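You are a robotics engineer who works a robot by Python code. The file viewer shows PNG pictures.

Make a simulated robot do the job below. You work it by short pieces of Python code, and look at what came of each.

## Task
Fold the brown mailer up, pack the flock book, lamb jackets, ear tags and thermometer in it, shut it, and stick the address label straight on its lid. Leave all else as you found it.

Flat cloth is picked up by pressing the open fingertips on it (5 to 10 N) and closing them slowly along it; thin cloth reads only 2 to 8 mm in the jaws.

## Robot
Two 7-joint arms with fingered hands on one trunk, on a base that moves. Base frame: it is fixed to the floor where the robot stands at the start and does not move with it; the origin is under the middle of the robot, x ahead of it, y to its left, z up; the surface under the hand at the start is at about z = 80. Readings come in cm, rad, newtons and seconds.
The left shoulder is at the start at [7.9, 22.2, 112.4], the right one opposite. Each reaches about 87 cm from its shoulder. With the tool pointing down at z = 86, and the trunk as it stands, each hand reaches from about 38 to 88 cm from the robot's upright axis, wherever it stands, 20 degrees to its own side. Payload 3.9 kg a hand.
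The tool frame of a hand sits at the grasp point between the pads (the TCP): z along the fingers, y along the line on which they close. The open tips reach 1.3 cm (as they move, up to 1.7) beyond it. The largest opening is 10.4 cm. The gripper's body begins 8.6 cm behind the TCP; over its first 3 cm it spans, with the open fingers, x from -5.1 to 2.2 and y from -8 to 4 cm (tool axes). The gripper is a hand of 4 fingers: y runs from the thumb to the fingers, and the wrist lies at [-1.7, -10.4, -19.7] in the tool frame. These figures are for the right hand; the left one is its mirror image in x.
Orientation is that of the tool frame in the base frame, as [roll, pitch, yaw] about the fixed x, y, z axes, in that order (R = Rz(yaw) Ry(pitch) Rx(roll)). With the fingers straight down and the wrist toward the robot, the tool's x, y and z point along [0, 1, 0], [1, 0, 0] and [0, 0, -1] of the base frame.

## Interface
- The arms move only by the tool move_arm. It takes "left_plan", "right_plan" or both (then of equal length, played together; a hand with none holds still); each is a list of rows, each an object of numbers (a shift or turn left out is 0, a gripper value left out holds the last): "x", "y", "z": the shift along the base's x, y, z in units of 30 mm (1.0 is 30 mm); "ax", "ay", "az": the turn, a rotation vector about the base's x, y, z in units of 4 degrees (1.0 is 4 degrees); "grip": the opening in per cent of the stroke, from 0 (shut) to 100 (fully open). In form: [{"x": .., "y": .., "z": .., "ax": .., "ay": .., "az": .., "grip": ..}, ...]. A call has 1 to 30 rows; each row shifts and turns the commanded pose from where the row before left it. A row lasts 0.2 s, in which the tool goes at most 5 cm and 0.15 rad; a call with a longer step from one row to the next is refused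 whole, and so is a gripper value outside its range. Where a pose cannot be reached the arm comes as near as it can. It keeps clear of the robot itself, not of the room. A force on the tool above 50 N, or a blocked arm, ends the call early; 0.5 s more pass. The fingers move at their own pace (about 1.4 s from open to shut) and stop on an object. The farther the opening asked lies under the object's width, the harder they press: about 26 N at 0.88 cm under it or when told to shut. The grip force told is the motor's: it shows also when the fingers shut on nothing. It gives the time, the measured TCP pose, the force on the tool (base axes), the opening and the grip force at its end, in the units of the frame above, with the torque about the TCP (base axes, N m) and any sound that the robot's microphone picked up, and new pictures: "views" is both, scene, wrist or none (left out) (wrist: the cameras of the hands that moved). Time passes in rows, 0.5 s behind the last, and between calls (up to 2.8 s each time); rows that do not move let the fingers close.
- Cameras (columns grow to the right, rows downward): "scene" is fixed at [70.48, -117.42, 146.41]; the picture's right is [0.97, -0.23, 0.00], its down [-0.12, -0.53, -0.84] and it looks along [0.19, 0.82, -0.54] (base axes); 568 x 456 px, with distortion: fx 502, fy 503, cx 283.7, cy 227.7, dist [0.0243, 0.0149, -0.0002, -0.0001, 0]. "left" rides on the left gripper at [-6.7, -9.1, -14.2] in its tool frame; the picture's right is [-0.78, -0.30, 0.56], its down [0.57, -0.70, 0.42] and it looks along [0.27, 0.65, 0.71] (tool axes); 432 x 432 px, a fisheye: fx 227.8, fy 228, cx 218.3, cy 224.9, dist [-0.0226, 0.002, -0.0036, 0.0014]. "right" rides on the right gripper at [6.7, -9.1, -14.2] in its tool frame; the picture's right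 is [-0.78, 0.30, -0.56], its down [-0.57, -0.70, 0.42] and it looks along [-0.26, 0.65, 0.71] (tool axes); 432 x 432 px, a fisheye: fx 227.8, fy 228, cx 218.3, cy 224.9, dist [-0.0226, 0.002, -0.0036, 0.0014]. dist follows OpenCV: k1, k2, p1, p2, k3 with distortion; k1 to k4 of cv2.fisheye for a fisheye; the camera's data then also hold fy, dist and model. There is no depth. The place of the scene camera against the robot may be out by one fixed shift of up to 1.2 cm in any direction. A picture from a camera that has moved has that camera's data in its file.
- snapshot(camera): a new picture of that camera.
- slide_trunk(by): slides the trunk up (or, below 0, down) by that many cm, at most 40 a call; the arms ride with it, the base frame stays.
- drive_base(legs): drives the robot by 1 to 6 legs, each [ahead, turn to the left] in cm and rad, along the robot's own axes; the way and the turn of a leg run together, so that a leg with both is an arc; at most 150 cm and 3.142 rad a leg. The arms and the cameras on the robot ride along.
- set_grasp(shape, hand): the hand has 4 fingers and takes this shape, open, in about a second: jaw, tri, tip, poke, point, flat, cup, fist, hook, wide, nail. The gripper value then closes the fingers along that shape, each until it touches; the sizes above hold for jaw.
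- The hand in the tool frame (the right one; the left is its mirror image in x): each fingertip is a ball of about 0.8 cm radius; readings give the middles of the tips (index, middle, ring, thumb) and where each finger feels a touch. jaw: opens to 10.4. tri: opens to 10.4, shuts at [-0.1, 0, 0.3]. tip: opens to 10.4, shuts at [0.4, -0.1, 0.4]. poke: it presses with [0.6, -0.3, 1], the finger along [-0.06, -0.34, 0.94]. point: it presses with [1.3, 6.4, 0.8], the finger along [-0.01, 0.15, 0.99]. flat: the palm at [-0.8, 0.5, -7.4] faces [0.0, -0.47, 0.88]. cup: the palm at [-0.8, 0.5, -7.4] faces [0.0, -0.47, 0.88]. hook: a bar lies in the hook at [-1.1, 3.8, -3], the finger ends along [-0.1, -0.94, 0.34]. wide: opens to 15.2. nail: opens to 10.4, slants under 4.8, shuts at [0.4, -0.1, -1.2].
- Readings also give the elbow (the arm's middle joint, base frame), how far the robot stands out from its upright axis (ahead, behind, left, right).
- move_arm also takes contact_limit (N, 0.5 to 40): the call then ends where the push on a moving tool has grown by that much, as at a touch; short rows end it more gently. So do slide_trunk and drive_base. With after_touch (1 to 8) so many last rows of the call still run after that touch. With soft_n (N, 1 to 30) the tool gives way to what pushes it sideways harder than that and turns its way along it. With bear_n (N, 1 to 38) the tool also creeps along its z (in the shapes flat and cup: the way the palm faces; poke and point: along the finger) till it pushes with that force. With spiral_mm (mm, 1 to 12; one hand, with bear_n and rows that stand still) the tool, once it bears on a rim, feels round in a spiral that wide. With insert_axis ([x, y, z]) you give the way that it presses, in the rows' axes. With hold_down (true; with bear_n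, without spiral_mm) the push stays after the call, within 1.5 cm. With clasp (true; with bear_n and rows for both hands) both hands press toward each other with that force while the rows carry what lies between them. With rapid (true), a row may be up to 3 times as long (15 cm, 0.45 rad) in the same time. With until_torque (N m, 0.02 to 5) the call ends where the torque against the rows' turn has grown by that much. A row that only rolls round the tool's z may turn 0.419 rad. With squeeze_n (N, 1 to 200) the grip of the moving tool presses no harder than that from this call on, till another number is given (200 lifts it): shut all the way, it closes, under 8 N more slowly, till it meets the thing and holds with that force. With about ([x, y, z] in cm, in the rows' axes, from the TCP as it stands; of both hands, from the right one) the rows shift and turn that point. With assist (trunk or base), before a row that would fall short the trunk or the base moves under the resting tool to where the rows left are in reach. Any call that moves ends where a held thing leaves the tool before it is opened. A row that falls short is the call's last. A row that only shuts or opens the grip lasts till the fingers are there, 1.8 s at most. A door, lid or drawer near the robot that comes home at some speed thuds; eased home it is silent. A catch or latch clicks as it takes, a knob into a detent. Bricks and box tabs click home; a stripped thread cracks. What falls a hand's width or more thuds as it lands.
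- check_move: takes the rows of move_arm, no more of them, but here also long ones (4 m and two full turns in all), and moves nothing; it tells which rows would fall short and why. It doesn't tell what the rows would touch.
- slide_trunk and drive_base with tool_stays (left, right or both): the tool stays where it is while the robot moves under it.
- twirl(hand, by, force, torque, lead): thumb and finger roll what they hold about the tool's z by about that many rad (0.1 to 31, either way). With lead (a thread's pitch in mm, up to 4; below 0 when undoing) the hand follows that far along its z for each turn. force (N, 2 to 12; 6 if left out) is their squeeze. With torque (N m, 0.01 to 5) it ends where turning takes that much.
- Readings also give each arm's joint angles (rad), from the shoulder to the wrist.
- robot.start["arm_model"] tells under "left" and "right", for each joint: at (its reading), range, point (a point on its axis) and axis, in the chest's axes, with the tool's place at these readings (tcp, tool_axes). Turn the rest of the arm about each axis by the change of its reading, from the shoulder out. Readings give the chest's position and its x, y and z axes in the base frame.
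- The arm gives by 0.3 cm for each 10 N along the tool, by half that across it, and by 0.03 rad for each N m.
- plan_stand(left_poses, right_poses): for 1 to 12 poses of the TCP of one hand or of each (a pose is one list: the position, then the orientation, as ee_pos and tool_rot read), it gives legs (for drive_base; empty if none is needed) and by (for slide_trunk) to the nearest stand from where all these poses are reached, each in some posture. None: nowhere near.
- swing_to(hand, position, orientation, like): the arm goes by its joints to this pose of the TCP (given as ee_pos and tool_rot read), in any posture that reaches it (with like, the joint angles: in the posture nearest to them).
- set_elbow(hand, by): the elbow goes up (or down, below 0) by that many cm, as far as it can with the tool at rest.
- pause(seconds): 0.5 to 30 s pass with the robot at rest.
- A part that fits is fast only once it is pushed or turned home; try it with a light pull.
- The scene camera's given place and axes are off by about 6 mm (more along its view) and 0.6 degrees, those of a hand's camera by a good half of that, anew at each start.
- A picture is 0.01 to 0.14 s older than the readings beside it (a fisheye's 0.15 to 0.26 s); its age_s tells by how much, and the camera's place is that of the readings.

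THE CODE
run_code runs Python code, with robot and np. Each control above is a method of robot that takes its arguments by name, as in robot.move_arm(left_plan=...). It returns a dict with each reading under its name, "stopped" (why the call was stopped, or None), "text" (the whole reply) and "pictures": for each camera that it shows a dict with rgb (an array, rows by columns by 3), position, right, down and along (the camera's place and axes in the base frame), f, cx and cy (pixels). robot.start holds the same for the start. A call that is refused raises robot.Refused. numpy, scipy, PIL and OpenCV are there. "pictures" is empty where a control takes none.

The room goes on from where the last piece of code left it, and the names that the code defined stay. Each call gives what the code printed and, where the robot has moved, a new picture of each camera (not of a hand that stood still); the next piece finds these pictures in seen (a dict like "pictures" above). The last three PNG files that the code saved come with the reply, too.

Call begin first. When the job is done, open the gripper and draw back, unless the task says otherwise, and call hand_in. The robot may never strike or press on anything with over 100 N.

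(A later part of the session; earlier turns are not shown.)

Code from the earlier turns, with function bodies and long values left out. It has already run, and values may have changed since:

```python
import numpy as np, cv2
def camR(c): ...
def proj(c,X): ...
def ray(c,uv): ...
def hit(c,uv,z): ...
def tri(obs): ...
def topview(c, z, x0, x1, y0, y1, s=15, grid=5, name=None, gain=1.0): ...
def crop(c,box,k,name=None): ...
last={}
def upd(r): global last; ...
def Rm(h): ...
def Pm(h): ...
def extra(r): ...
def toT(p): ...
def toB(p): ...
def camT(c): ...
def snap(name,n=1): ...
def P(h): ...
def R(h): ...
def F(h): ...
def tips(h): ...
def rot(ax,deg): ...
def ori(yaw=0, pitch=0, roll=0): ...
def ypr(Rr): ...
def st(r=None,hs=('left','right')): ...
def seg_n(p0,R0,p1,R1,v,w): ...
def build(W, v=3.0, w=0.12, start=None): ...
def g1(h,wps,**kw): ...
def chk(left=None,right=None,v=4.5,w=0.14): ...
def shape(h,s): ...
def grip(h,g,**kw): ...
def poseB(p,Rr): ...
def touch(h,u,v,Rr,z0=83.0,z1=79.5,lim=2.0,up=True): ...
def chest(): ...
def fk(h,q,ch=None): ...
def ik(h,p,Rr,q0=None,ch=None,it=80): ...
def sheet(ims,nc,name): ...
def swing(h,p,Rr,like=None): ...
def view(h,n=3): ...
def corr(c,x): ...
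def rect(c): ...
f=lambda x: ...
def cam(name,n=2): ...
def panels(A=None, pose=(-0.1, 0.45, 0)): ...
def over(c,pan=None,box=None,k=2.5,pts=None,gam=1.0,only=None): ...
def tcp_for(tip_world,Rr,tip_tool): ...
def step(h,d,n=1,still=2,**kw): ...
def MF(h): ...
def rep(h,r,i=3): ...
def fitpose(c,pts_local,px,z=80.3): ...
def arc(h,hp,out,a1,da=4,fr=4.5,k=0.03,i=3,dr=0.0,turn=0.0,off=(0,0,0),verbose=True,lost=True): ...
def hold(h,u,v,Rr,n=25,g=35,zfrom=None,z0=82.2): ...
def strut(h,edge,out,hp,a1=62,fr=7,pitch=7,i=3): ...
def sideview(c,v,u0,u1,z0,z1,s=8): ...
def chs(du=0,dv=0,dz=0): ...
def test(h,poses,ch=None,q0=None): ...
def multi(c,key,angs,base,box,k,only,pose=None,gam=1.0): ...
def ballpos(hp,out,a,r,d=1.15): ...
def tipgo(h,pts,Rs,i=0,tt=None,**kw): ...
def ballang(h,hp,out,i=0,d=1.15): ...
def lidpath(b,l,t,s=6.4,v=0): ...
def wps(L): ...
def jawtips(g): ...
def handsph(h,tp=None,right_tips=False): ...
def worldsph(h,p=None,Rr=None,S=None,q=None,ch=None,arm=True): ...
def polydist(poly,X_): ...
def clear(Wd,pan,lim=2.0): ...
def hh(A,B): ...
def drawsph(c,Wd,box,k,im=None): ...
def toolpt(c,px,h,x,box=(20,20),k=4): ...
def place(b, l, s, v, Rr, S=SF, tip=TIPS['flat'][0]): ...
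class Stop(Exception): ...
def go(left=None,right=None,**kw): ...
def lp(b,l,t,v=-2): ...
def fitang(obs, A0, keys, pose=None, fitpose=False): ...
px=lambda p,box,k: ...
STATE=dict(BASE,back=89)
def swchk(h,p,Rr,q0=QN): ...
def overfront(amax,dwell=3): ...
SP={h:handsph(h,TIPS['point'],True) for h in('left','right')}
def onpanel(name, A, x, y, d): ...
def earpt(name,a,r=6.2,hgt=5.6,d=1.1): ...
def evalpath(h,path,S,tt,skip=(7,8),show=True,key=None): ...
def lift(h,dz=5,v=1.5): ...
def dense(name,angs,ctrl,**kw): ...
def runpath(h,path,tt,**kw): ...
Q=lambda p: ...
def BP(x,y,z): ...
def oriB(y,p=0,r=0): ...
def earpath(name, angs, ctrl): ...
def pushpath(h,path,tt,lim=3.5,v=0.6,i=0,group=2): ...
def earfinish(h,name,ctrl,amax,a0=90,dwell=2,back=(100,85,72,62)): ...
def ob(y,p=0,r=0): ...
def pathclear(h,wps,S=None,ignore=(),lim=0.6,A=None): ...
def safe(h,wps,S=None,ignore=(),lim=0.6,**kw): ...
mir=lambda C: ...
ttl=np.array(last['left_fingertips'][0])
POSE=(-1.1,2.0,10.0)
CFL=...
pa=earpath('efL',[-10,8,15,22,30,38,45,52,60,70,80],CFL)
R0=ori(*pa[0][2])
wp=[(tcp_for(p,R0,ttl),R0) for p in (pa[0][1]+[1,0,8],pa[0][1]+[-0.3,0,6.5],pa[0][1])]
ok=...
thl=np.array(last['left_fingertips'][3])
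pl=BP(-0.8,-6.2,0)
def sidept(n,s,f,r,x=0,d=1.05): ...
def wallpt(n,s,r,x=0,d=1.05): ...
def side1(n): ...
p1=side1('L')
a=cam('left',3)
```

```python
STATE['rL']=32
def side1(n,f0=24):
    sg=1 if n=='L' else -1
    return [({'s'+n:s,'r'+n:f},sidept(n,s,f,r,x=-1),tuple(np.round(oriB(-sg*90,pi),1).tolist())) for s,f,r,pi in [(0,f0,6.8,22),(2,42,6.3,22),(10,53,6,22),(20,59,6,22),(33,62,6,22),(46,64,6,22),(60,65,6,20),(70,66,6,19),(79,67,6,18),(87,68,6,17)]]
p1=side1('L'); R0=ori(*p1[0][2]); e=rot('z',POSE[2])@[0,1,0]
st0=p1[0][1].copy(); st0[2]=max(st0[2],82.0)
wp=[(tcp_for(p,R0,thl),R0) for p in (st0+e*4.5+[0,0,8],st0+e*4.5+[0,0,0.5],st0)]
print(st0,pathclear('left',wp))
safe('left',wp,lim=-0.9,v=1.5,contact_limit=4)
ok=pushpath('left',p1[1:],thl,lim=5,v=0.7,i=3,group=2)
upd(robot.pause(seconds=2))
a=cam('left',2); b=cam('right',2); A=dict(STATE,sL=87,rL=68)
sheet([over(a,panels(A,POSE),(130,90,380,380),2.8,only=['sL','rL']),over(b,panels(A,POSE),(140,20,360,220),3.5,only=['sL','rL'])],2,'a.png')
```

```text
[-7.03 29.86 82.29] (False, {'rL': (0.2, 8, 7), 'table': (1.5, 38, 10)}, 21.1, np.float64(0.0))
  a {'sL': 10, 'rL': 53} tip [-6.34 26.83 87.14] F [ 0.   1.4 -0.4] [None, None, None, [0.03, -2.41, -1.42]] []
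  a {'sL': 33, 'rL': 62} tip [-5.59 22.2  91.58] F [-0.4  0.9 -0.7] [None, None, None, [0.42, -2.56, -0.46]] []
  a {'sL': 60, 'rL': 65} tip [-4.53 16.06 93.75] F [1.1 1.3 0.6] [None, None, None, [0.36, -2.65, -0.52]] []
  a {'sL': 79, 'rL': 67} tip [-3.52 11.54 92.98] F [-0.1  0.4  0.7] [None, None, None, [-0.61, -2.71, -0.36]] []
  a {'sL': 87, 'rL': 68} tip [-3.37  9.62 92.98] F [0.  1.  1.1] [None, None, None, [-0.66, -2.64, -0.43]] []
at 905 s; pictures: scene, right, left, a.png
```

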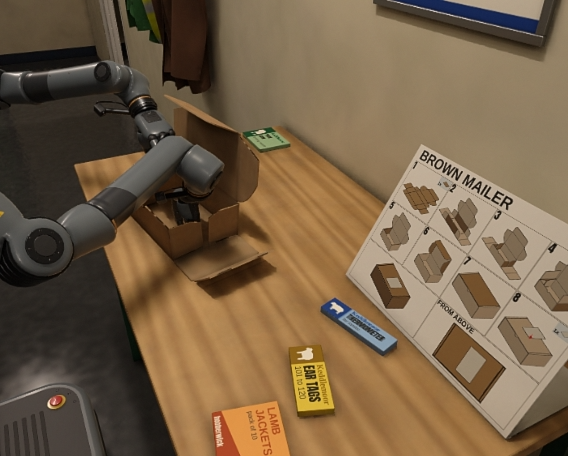

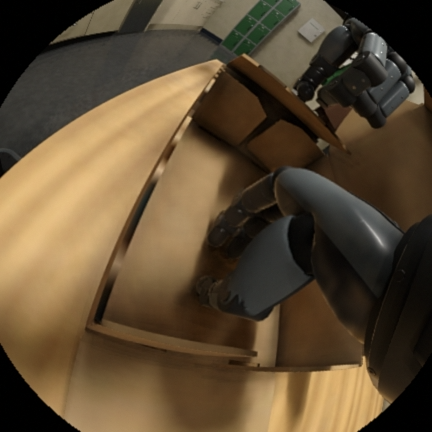

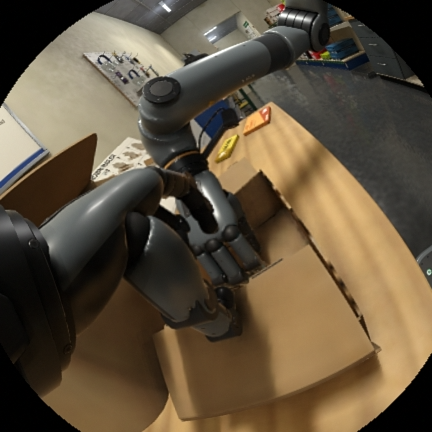

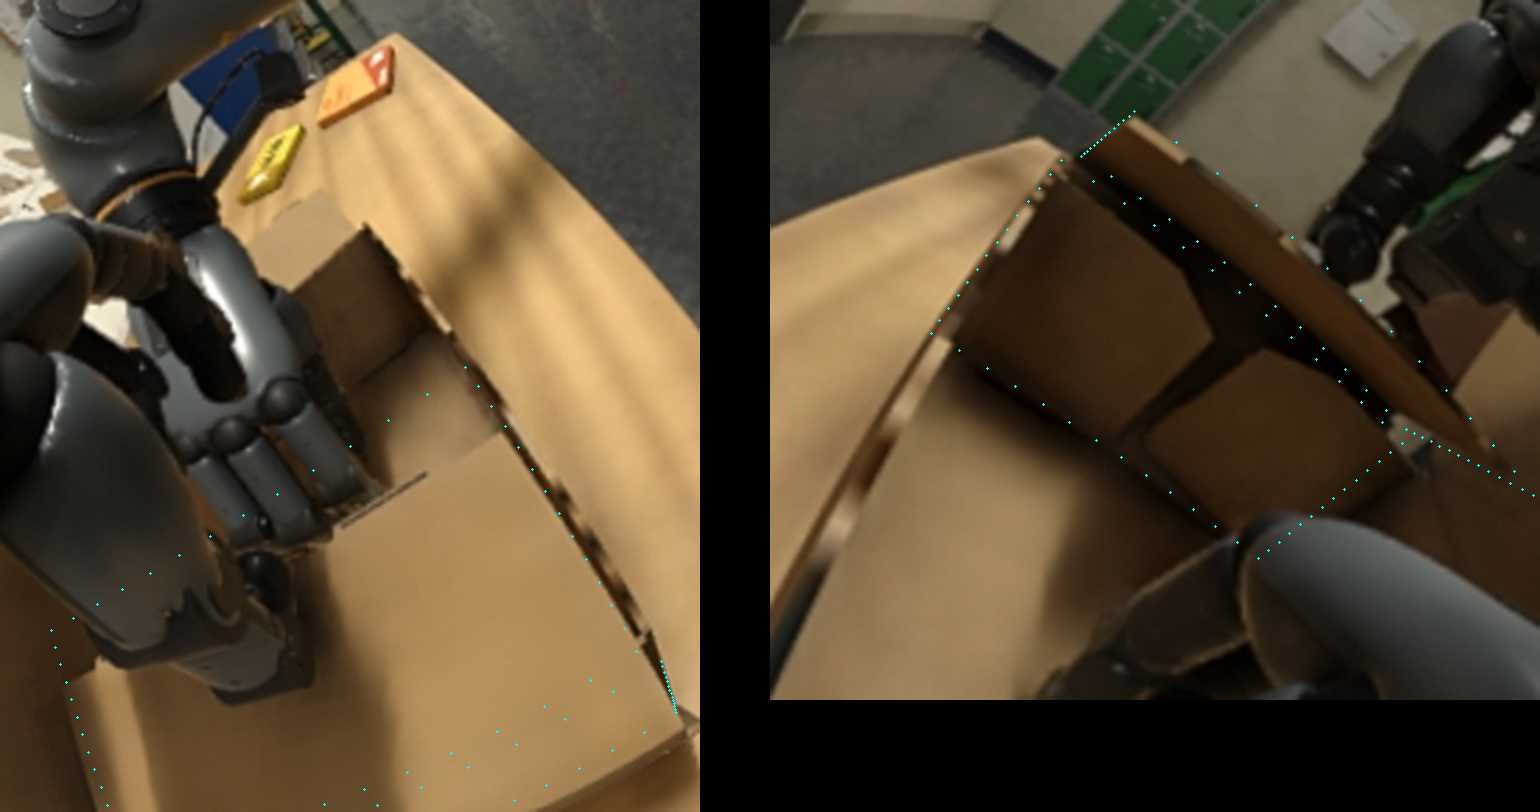

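```python
bk=[(0,sidept('L',s,f,r,x=-1),oriB(-90,pi)) for s,f,r,pi in [(76,58,6.3,19),(66,48,6.3,20),(55,36,6.3,22),(45,28,6.3,22),(40,22,6.3,22)]]
runpath('left',bk,thl,v=1.0,quiet=True); upd(robot.pause(seconds=1)); print(last.get('left_touch'),F('left'))
a=cam('left',2); b=cam('right',2); A=dict(STATE,sL=55,rL=38)
sheet([over(a,panels(A,POSE),(130,90,380,380),2.8,only=['sL','rL']),over(b,panels(A,POSE),(140,0,400,220),3.2,only=['sL','rL'])],2,'a.png')
```

```text
[None, [1.13, 2.29, -2.14], None, None] [0.63 0.47 0.9 ]
at 910 s; pictures: scene, left, a.png
```

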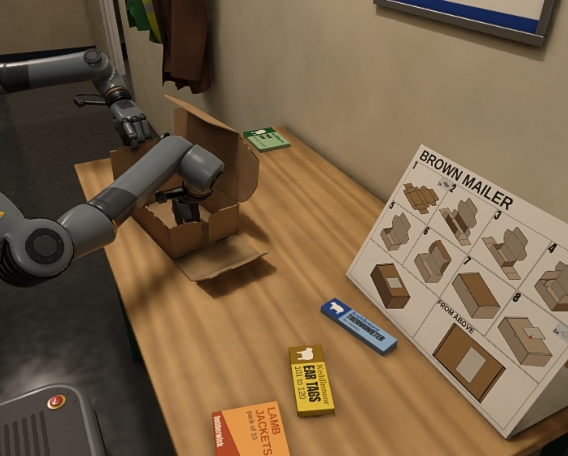

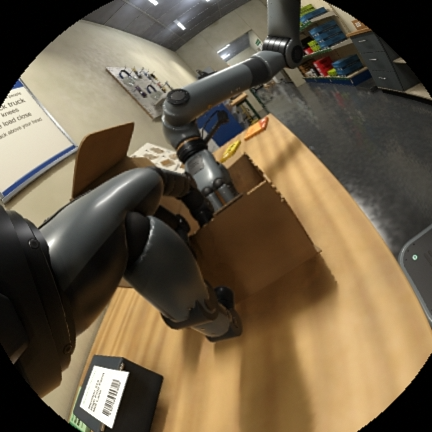

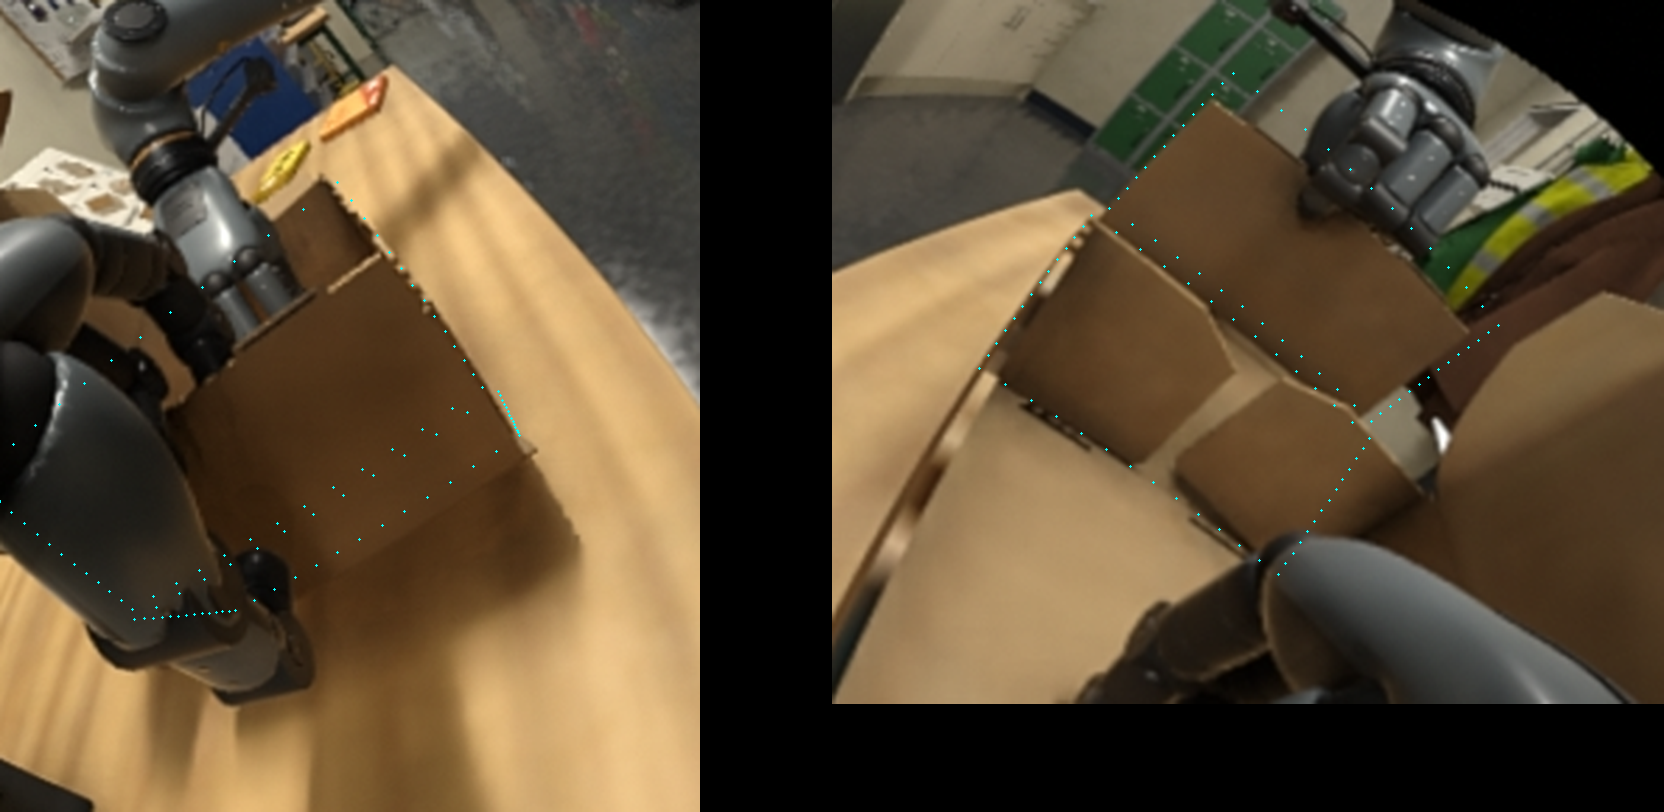

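```python
import glob
st(); print(STATE,POSE); print(last['robot x, y, heading'])
print(tips('left'),tips('right'))
cs=cam('scene',4); cl=cam('left'); cr=cam('right')
A=dict(STATE); A.update(sL=47,rL=42)
pan=panels(A,POSE)
crop(cs,(130,90,430,330),3.2,'a.png')
sheet([crop(cl,(0,0,432,432),1.8),crop(cr,(0,0,432,432),1.8)],2,'b.png')
sheet([over(cl,pan,None,1.8,only=['sL','rL','floor']),over(cr,pan,None,1.8,only=['sL','rL','floor'])],2,'c.png')
```

```text
  left [-5.43 21.5  91.19] ypr [-80.2  22.4   0.2] F [0.6 0.5 0.9] open 4.71 gf 0.1 nail
  right [-0.71 -3.64 81.41] ypr [90.3  0.5 -0.2] F [-0.2  4.  23.3] open 3.55 gf 0.5 jaw
{'efR': 89, 'rR': 35, 'rL': 32, 'tuck': 68, 'back': 85, 'lid': -1, 'front': 90.5, 'ebR': 88, 'ebL': 86, 'efL': 87} (-1.1, 2.0, 10.0)
[17.98, -27.34, 0.264]
[[-6.03 18.95 93.42]
 [-4.65 23.67 95.35]
 [-2.94 24.67 95.96]
 [-5.99 24.86 91.15]] [[-1.63 -1.02 81.15]
 [ 0.41 -1.09 81.08]
 [ 2.42 -0.91 81.37]
 [-0.75 -5.56 81.25]]
at 910 s; pictures: a.png, b.png, c.png
```

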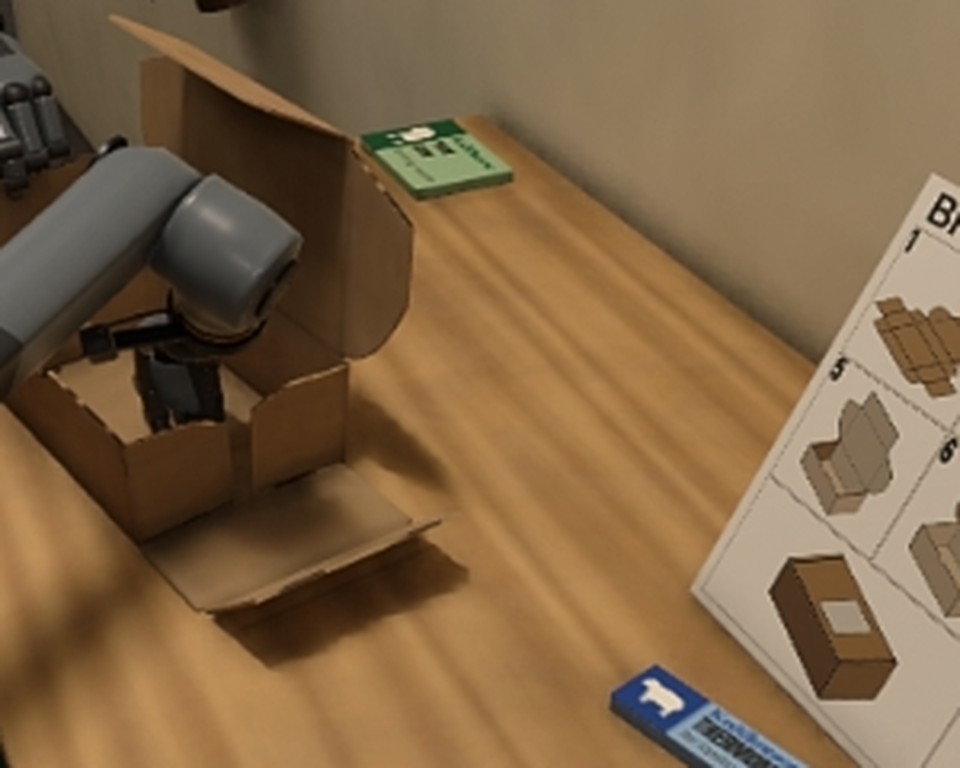

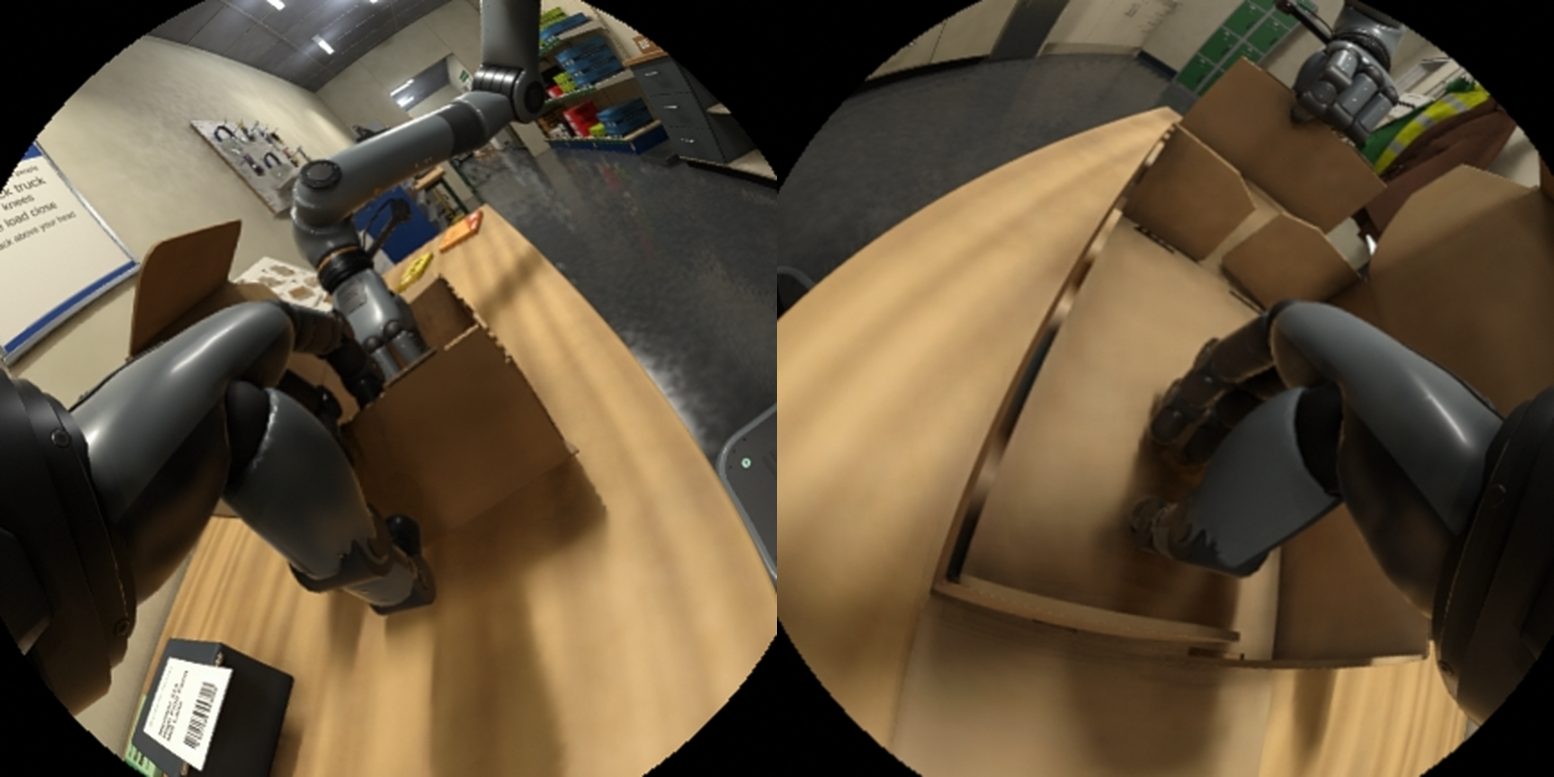

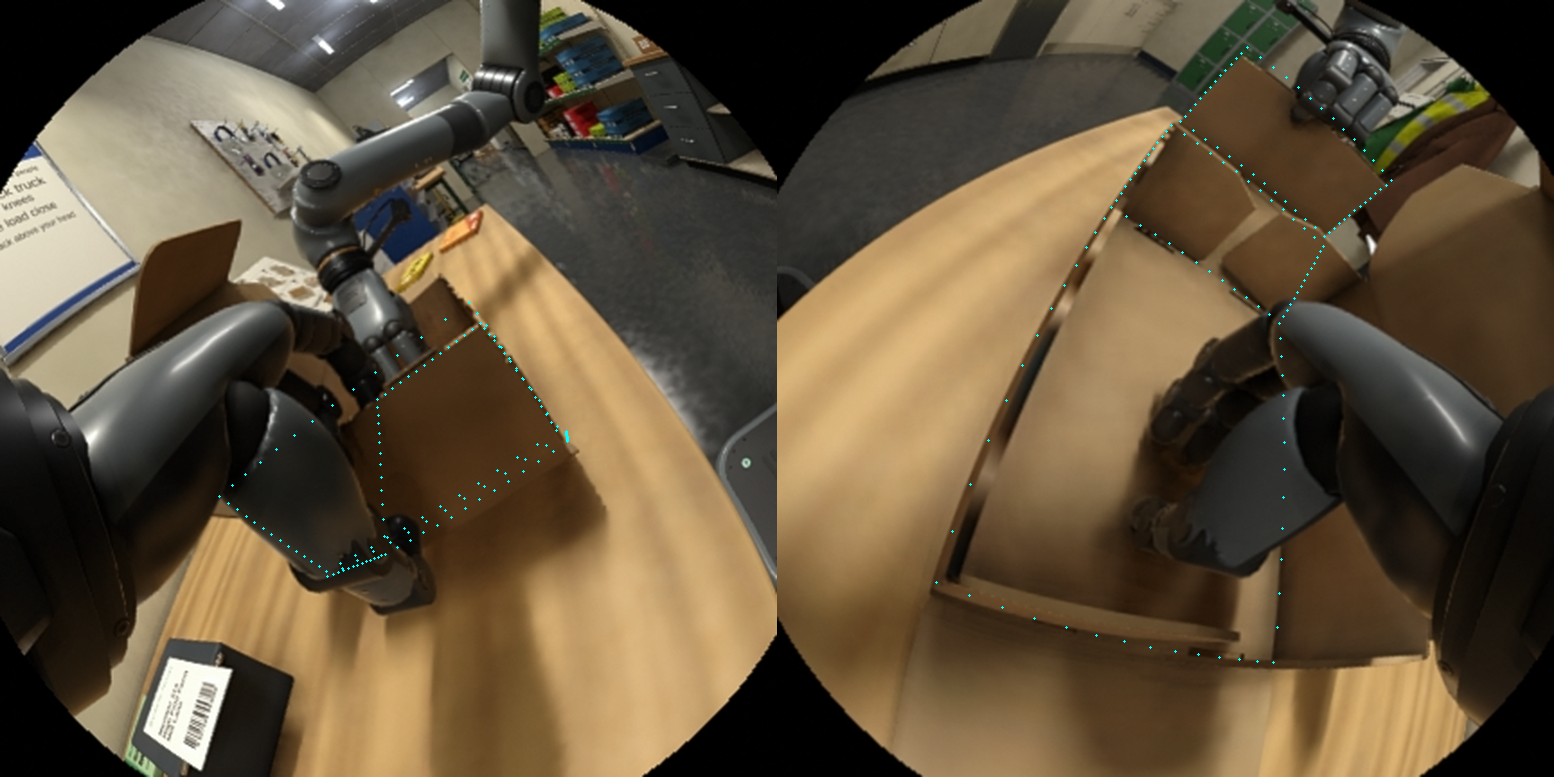

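```python
lift('left',6,v=1.0); st()
print(tips('left'))
cs=cam('scene',4); cl=cam('left'); cr=cam('right')
A=dict(STATE); A.update(sL=47,rL=42)
pan=panels(A,POSE)
sheet([over(cl,pan,None,1.8,only=['sL','rL','floor','efL','ebL']),over(cr,pan,(200,0,432,232),3.35,only=['sL','rL','floor','efL','ebL'])],2,'c.png')
```

```text
left [-5.37 21.81 97.22] ypr [-80.2  22.2   0.1] F [ 0.8 -0.5  0.5] open 4.71 gf 0.1 nail
  right [-0.71 -3.65 81.41] ypr [90.3  0.5 -0.2] F [-0.2  4.3 23.2] open 3.55 gf 0.8 jaw
[[ -5.96  19.25  99.45]
 [ -4.58  23.96 101.39]
 [ -2.86  24.96 102.  ]
 [ -5.93  25.16  97.2 ]]
at 912 s; pictures: scene, left, c.png
```

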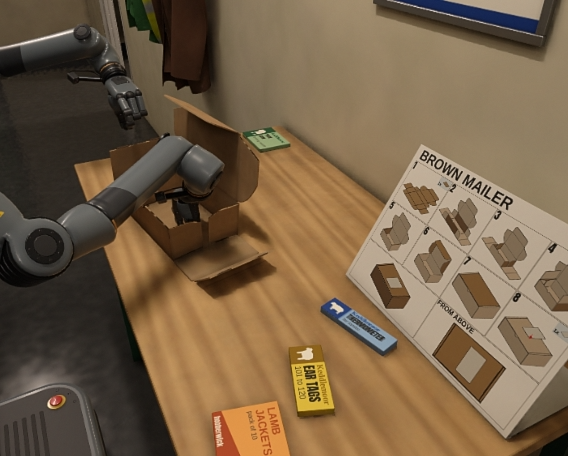

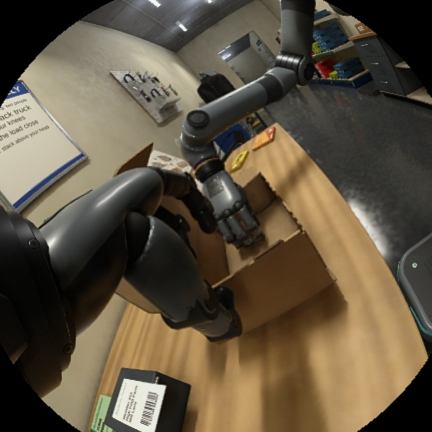

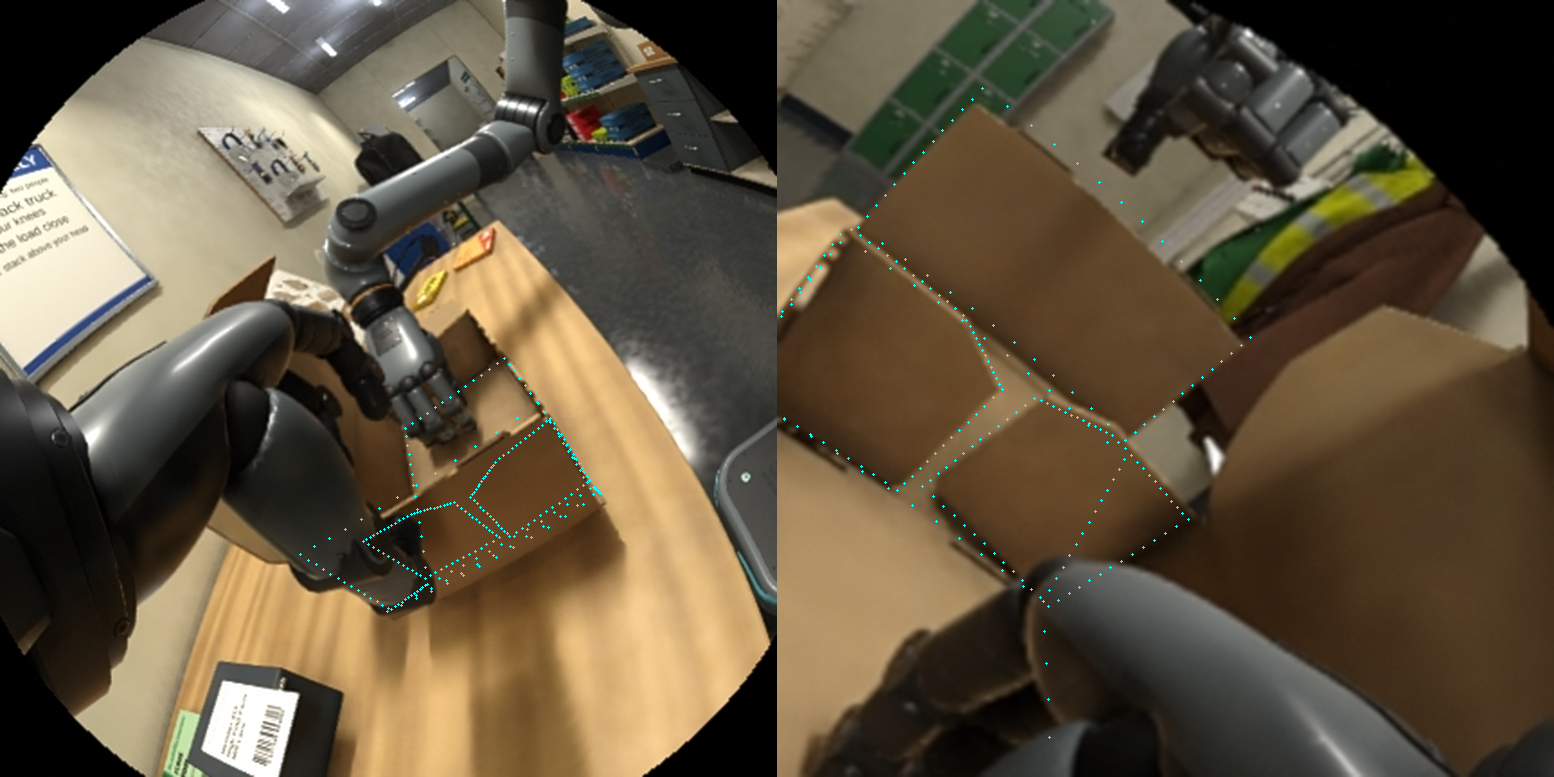

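```python
STATE.update(sL=41,rL=50)
def toBl(p):
    p=np.array(p,float); return (p-[POSE[0],POSE[1],0])@rot('z',POSE[2])
print(toBl(P('left')),BP(-1,20,90))
def jawpose(n,fy,fz,sep,pitch,x=-1.0):
    # finger-tip middle at blank (x, +-fy, fz); thumb 'sep' further out
    sg=1 if n=='L' else -1
    g=float(np.clip((sep-1.4)/10.6*100,0,100))
    Rr=ob(-sg*90,pitch); t=jawtips(g)[1].copy(); t[0]=0
    return (np.array(BP(x,sg*fy,fz))-Rr@t,Rr,g)
def fpt(n,s,f,r,d=1.05):
    q=toBl(sidept(n,s,f,r,x=0,d=d)); return abs(q[1]),q[2]
def side2(n,x=-1.0):
    L=[]
    for s,f,r,sep,pi in [(41,50,6,12,28),(50,54,6,12,28),(60,58,6,12,27),(70,62,6,12,26),(80,66,6,12,25),(87,70,6,12,24),(88,80,6,12,22),(88,90,6,12,20),(88,100,6,12,15)]:
        y,z=fpt(n,s,f,r); L.append((dict([('s'+n,s),('r'+n,f)]),y,z,sep,pi))
    return L
def ev2(h,n,L,x=-1.0):
    o='left' if h=='right' else 'right'; WO=worldsph(o); q=None
    for a,y,z,sep,pi in L:
        p,Rr,g=jawpose(n,y,z,sep,pi,x); q,e1,e2=ik(h,p,Rr,q0=q); S=handsph(h,jawtips(g),right_tips=True); Wd=worldsph(h,p,Rr,S,q)
        tp=jawtips(g)*([-1,1,1] if h=='left' else 1); th=toBl(p+Rr@tp[3])
        print(a,'f %.1f %.1f'%(y,z),'th',th.round(1),'g %.0f'%g,'ik %.1f %.0f'%(e1,e2),q.round(1),clear(Wd,panels(dict(STATE,**a),POSE),1.5),'hh',hh(Wd,WO))
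L2=side2('L'); ev2('left','L',L2)
L3=[]
for f,r,tz in [(100,6,86.8),(115,5.8,86.3),(130,5.4,85.3),(145,5,84.6),(160,4.7,84.4),(172,4.5,84.3),(180,4.5,84.3)]:
    y,z=fpt('L',89,f,r); dy=14.2-y; dz=z-tz
    L3.append((dict(sL=89,rL=f),y,z,np.hypot(dy,dz),np.degrees(np.arctan2(dz,dy)) if f<135 else 0))
ev2('left','L',L3); print([(round(a[3],1),round(a[4],1)) for a in L3])
```

```text
[-0.76 20.25 97.22] [-5.56 21.52 90.  ]
{'sL': 41, 'rL': 50} f 20.2 92.3 th [-1.  31.  86.9] g 100 ik 0.0 0 [ 0.1  0.8 -0.   1.7  1.9 -1.4 -1.3] {'rL': (-0.1, 17)} hh 20.5
{'sL': 50, 'rL': 54} f 17.8 93.3 th [-1.  28.6 87.9] g 100 ik 0.0 0 [ 0.1  0.8 -0.   1.7  1.9 -1.4 -1.3] {'rL': (-0.1, 17)} hh 18.4
{'sL': 60, 'rL': 58} f 15.0 93.8 th [-1.  25.9 88.6] g 100 ik 0.0 0 [ 0.1  0.8 -0.1  1.8  1.8 -1.3 -1.2] {'rL': (-0.1, 17)} hh 15.8
{'sL': 70, 'rL': 62} f 12.3 93.7 th [-1.  23.2 88.8] g 100 ik 0.0 0 [ 0.2  0.8 -0.2  1.8  1.8 -1.3 -1.1] {'rL': (-0.1, 17)} hh 13.1
{'sL': 80, 'rL': 66} f 9.6 93.1 th [-1.  20.6 88.3] g 100 ik 0.0 0 [ 0.2  0.8 -0.2  1.8  1.7 -1.2 -1.1] {'rL': (-0.1, 17)} hh 10.4
{'sL': 87, 'rL': 70} f 7.8 92.3 th [-1.  18.9 87.6] g 100 ik 0.0 0 [ 0.2  0.7 -0.3  1.8  1.7 -1.2 -1.1] {'rL': (-0.1, 17)} hh 8.4
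{'sL': 88, 'rL': 80} f 7.1 91.2 th [-1.  18.3 87. ] g 100 ik 0.0 0 [ 0.2  0.7 -0.3  1.8  1.7 -1.2 -1. ] {'rL': (-0.1, 17)} hh 7.5
{'sL': 88, 'rL': 90} f 6.7 90.1 th [-1.  18.1 86.3] g 100 ik 0.0 0 [ 0.3  0.8 -0.4  1.8  1.6 -1.1 -1. ] {'rL': (-0.1, 17)} hh 6.9
{'sL': 88, 'rL': 100} f 6.6 89.0 th [-1.  18.3 86.2] g 100 ik 0.0 0 [ 0.3  0.8 -0.5  1.8  1.6 -1.1 -0.9] {'rL': (-0.1, 17)} hh 6.5
{'sL': 89, 'rL': 100} f 6.4 88.9 th [-1.  14.3 87. ] g 63 ik 0.0 0 [ 0.4  0.8 -0.5  1.8  1.6 -1.1 -0.9] {'efL': (0.6, 36), 'ebL': (1.3, 36), 'sL': (0.3, 36), 'rL': (-0.1, 17)} hh 6.4
{'sL': 89, 'rL': 115} f 6.8 87.3 th [-1.  14.2 86.5] g 57 ik 0.0 0 [ 0.4  0.9 -0.6  1.9  1.5 -1.  -0.8] {'efL': (0.5, 36), 'ebL': (1.3, 36), 'sL': (0.3, 36), 'rL': (-0.1, 17)} hh 6.0
{'sL': 89, 'rL': 130} f 7.7 86.1 th [-1.  14.2 85.5] g 49 ik 0.0 0 [ 0.5  0.9 -0.7  1.8  1.5 -1.  -0.8] {'efL': (0.5, 36), 'ebL': (1.2, 36), 'sL': (0.3, 36), 'rL': (-0.1, 8)} hh 6.2
{'sL': 89, 'rL': 145} f 8.7 85.2 th [-1.  14.2 85.4] g 39 ik 0.0 0 [ 0.5  0.9 -0.8  1.9  1.4 -1.  -0.7] {'efL': (0.5, 36), 'ebL': (1.2, 36), 'sL': (0.3, 36), 'rL': (-0.1, 8)} hh 6.3
{'sL': 89, 'rL': 160} f 9.8 84.6 th [-1.  14.2 84.8] g 28 ik 0.0 0 [ 0.5  0.9 -0.8  1.8  1.4 -1.  -0.7] {'efL': (0.5, 36), 'ebL': (1.2, 36), 'sL': (0.3, 36), 'rL': (-0.1, 8)} hh 7.0
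{'sL': 89, 'rL': 172} f 10.8 84.3 th [-1.  14.2 84.4] g 19 ik 0.0 0 [ 0.5  0.9 -0.8  1.8  1.4 -1.  -0.7] {'efL': (0.5, 36), 'ebL': (1.1, 26), 'sL': (0.3, 36), 'rL': (-0.1, 8)} hh 7.7
{'sL': 89, 'rL': 180} f 11.4 84.0 th [-1.  14.2 84.2] g 14 ik 0.0 0 [ 0.5  0.9 -0.8  1.8  1.4 -1.  -0.7] {'efL': (0.3, 8), 'ebL': (0.5, 26), 'sL': (0.3, 36), 'rL': (-0.1, 8)} hh 8.2
[(np.float64(8.0), np.float64(15.2)), (np.float64(7.5), np.float64(8.1)), (np.float64(6.6), np.float64(7.0)), (np.float64(5.5), 0), (np.float64(4.4), 0), (np.float64(3.4), 0), (np.float64(2.8), 0)]
at 912 s; pictures: none, as the robot has not moved
```

```python
p,Rr,g=jawpose('L',23.5,97.5,12,28)
safe('left',[(p+[0,0,2],Rr)],v=2.0)
shape('left','jaw'); st(None,('left',))
p,Rr,g=jawpose('L',22.0,92.3,12,28)
safe('left',[(p,Rr,100)],v=1.5,contact_limit=4)
def snd(r): return [l for l in r['text'].split('\n') if 'sound' in l or 'heard' in l or 'click' in l]
def run2(h,n,L,lim=6,v=0.7,x=-1.0,**kw):
    for a,y,z,sep,pi in L:
        p,Rr,g=jawpose(n,y,z,sep,pi,x)
        r=g1(h,[(p,Rr,g)],v=v,w=0.06,contact_limit=lim,quiet=True,**kw)
        tb=np.array([toBl(t) for t in tips(h)])
        print(a,'mid',tb[1].round(1),'th',tb[3].round(1),'F',(F(h)@rot('z',POSE[2])).round(1),'gf',last[h+'_gripper_force'],r.get(h+'_touch'),snd(r))
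        if r['stopped']: print('STOPPED',r['stopped'][:80]); return False
    return True
ok=run2('left','L',L2[:6])
st()
cl=cam('left'); cr=cam('right')
pan=panels(dict(STATE,sL=87,rL=70),POSE)
sheet([over(cl,pan,None,1.8,only=['sL','rL']),over(cr,pan,(170,0,432,262),2.97,only=['sL','rL'])],2,'c.png')
```

```text
left [-7.21 30.18 96.83] ypr [-80.1  28.2   0.1] F [-0.3 -0.1 -0.1] open 9.37 gf 0.1 jaw
{'sL': 41, 'rL': 50} mid [ 0.1 20.3 91.9] th [-1.  31.  86.7] F [-1.1  0.6  0.2] gf 0.0 None []
{'sL': 50, 'rL': 54} mid [-0.1 18.  93.2] th [-1.2 28.6 87.8] F [-0.1  0.6 -0.2] gf 0.1 None []
{'sL': 60, 'rL': 58} mid [ 0.1 15.1 94.2] th [-1.1 25.9 88.8] F [-0.5  0.4  0.7] gf 0.1 [None, [1.18, 6.17, 1.27], None, None] []
{'sL': 70, 'rL': 62} mid [ 0.2 12.3 93.7] th [-0.9 23.1 88.6] F [1.1 1.  0.2] gf 0.0 [None, [1.34, 6.21, 1.12], None, None] []
{'sL': 80, 'rL': 66} mid [ 0.1  9.7 93.2] th [-1.1 20.6 88.4] F [1.1 0.3 0.6] gf 0.1 [None, [0.97, 6.31, 1.27], None, None] []
{'sL': 87, 'rL': 70} mid [ 0.1  7.8 92.3] th [-1.  19.  87.6] F [-0.1  1.   1.9] gf 0.1 [None, [1.39, 6.37, 1.32], None, None] []
  left [-4.4  15.14 90.11] ypr [-80.1  24.   -0.3] F [-0.3  1.   1.9] open 9.63 gf 0.1 jaw
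  right [-0.72 -3.66 81.41] ypr [90.3  0.5 -0.2] F [-1.2  3.2 21.9] open 3.55 gf 1.0 jaw
at 927 s; pictures: scene, left, c.png
```

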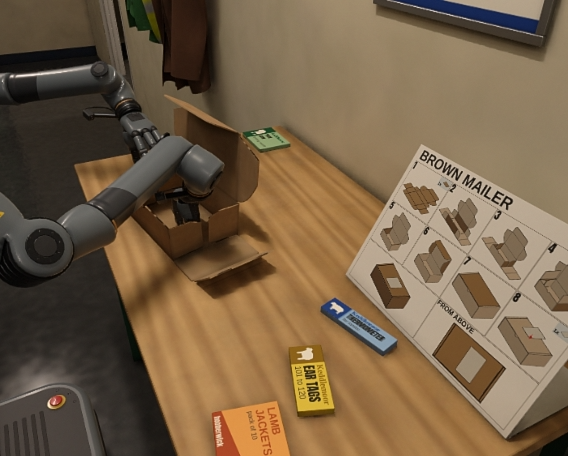

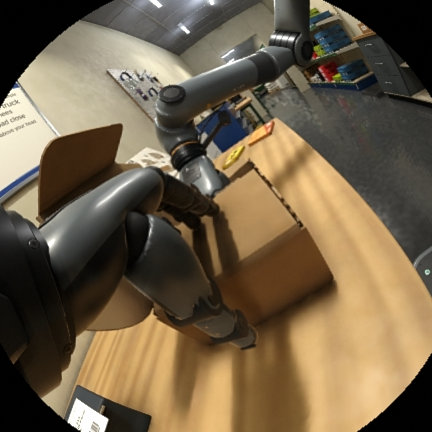

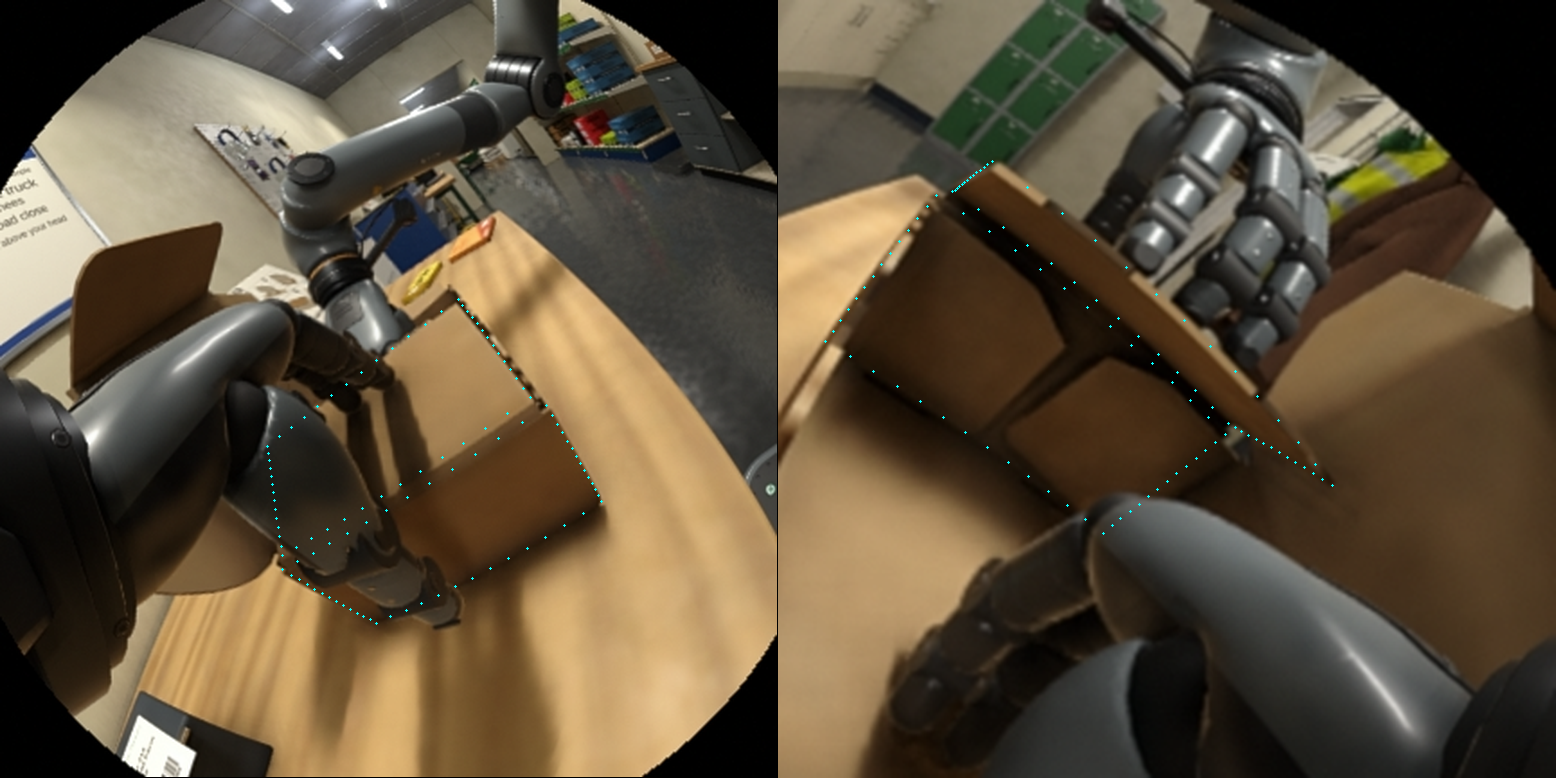

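```python
def mk(n,s,f,r,ty,tz,pitch=None):
    y,z=fpt(n,s,f,r); dy=ty-y; dz=z-tz
    pi=np.degrees(np.arctan2(dz,dy)) if pitch is None else pitch
    return ({'s'+n:s,'r'+n:f},y,z,dy/np.cos(np.radians(pi)),pi)
La=[mk('L',87,74,5.8,18,87.2),mk('L',87,76,5.8,17,87.2),mk('L',87,78,5.8,16,87.2),mk('L',88,80,5.8,15,87.2),mk('L',88,82,5.8,14.5,87.2),mk('L',89,90,5.8,14.3,87.0),mk('L',89,100,5.8,14.2,86.8)]
ok=run2('left','L',La,lim=5,squeeze_n=12)
st()
cl=cam('left'); cr=cam('right')
pan=panels(dict(STATE,sL=89,rL=100),POSE)
sheet([over(cl,pan,None,1.8,only=['sL','rL']),over(cr,pan,(170,0,432,262),2.97,only=['sL','rL'])],2,'c.png')
```

```text
{'sL': 87, 'rL': 74} mid [ 0.1  7.9 91.9] th [-1.  18.  87.5] F [-0.5  1.1  0.9] gf 0.0 [None, [1.13, 5.58, 1.27], None, None] []
{'sL': 87, 'rL': 76} mid [ 0.1  7.9 91.4] th [-1.1 15.8 87.7] F [-0.7 -0.   2.4] gf 0.0 [[-1.15, 4.43, 1.26], None, None, None] []
{'sL': 87, 'rL': 78} mid [ 0.   7.6 91.5] th [-1.1 16.2 87.4] F [-0.5  0.3  1.1] gf 0.1 [None, [1.07, 4.84, 1.26], None, None] []
{'sL': 88, 'rL': 80} mid [ 0.1  7.3 91.2] th [-1.1 15.  87.3] F [-0.2 -0.   1.2] gf 0.0 [None, [1.25, 4.4, 1.37], None, None] []
{'sL': 88, 'rL': 82} mid [ 0.3  6.9 90.9] th [-0.9 14.2 87.2] F [-0.6 -0.6  1.2] gf 0.1 [None, [1.02, 4.02, 1.28], None, None] []
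{'sL': 89, 'rL': 90} mid [ 0.1  6.8 90.1] th [-1.  14.6 87.1] F [ 0.5 -0.2  2.4] gf 0.0 [None, [1.22, 4.07, 1.25], None, None] []
{'sL': 89, 'rL': 100} mid [ 0.1  6.7 89. ] th [-1.1 14.4 87. ] F [0.5 0.4 1.6] gf 0.0 [None, [1.09, 3.97, 1.31], None, None] []
  left [-3.97 12.2  88.34] ypr [-79.8  15.7   0.1] F [0.4 0.5 1.6] open 6.3 gf 0.0 jaw
  right [-0.72 -3.66 81.41] ypr [90.   0.5 -0.2] F [ 0.9  3.8 22.1] open 3.55 gf 0.8 jaw
at 935 s; pictures: scene, left, c.png
```

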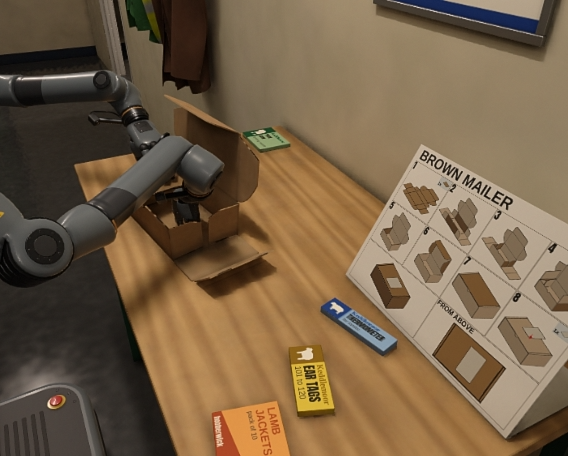

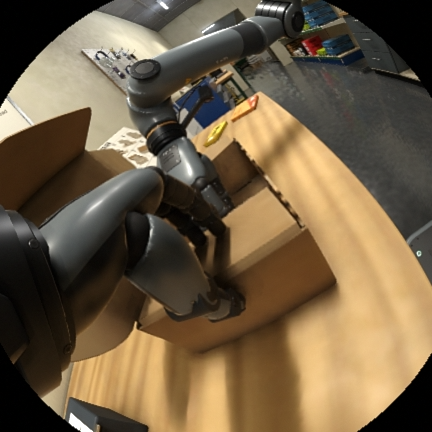

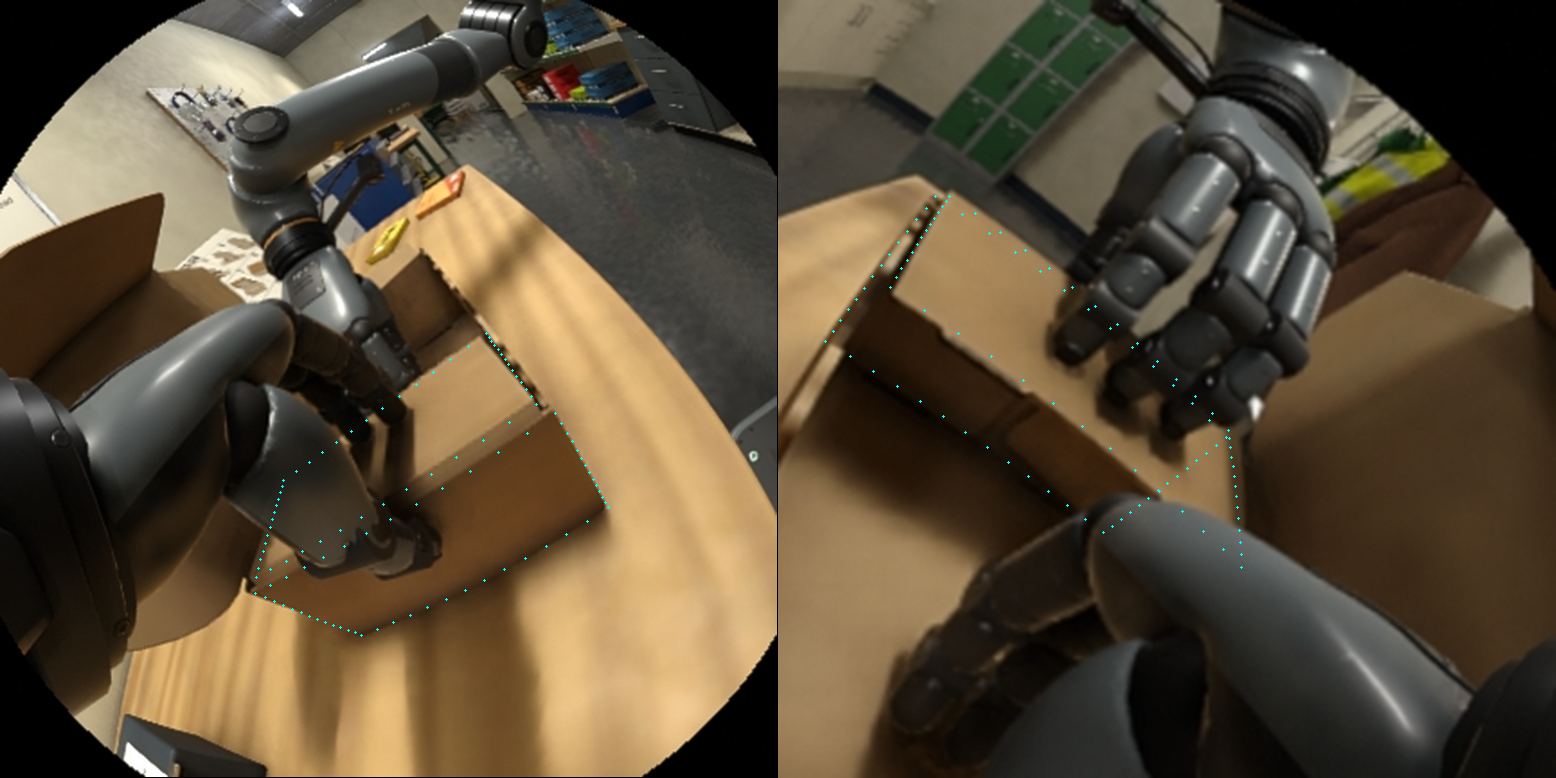

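```python
Lb=[mk('L',89,108,5.7,14.1,86.5),mk('L',89,116,5.6,14.1,86.2),mk('L',89,124,5.4,14.1,85.8),mk('L',89,132,5.2,14.1,85.4),mk('L',89,140,5.0,14.1,85,2),mk('L',89,148,4.9,14.1,85,0),mk('L',89,155,4.8,14.1,85,0),mk('L',89,162,4.7,14.1,85,0)]
ok=run2('left','L',Lb,lim=5,squeeze_n=15)
st()
cl=cam('left'); cr=cam('right')
pan=panels(dict(STATE,sL=89,rL=162),POSE)
sheet([over(cl,pan,None,1.8,only=['sL','rL']),over(cr,pan,(170,0,432,262),2.97,only=['sL','rL'])],2,'c.png')
```

```text
{'sL': 89, 'rL': 108} mid [ 0.   6.5 88.2] th [-1.  14.1 86.5] F [-0.7 -0.1  2.2] gf 0.1 [None, [1.22, 3.69, 1.23], None, None] []
{'sL': 89, 'rL': 116} mid [ 0.1  7.  87.2] th [-0.9 14.3 86.2] F [-0.6 -0.9  2.1] gf 0.0 [[-0.96, 3.17, 1.0], [1.01, 3.61, 1.29], None, None] []
{'sL': 89, 'rL': 124} mid [ 0.2  7.  86.9] th [-1.  13.6 86. ] F [-0.4 -1.1  1.8] gf 0.0 [[-0.96, 3.04, 0.91], [1.25, 3.44, 1.25], None, None] []
{'sL': 89, 'rL': 132} mid [ 0.2  7.8 86. ] th [-0.9 14.3 85.4] F [ 0.9 -0.4  1.6] gf 0.0 [[-0.97, 2.71, 0.85], [1.19, 2.9, 0.94], None, None] []
{'sL': 89, 'rL': 140} mid [ 0.1  8.3 85.6] th [-1.1 14.1 85.5] F [ 0.7 -1.2  1.3] gf 0.1 [[-0.92, 2.43, 0.85], [1.14, 2.62, 0.99], None, None] []
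{'sL': 89, 'rL': 148} mid [ 0.   8.8 84.9] th [-1.2 13.5 85.1] F [ 0.  -2.  -0.1] gf 0.0 [[-0.94, 2.11, 0.67], [1.1, 2.19, 0.83], [3.15, 2.0, 0.36], [-0.05, -1.39, 0.17]] []
{'sL': 89, 'rL': 155} mid [ 0.1  8.8 84.8] th [-1.  13.3 85. ] F [-0.5 -2.1  0.7] gf 5.3 [[-0.9, 2.12, 0.71], [1.08, 2.07, 0.72], None, [-0.04, -1.09, 0.14]] []
Traceback (most recent call last):
  File "code99", line 2, in <module>
    ok=run2('left','L',Lb,lim=5,squeeze_n=15)
  File "code97", line 10, in run2
    r=g1(h,[(p,Rr,g)],v=v,w=0.06,contact_limit=lim,quiet=True,**kw)
  File "code48", line 7, in go
    raise Stop(r['stopped'])
Stop: stopped in row 1 (left hand): the held thing left the tool; the commanded pose is now the measured one
at 941 s; pictures: scene, left
```

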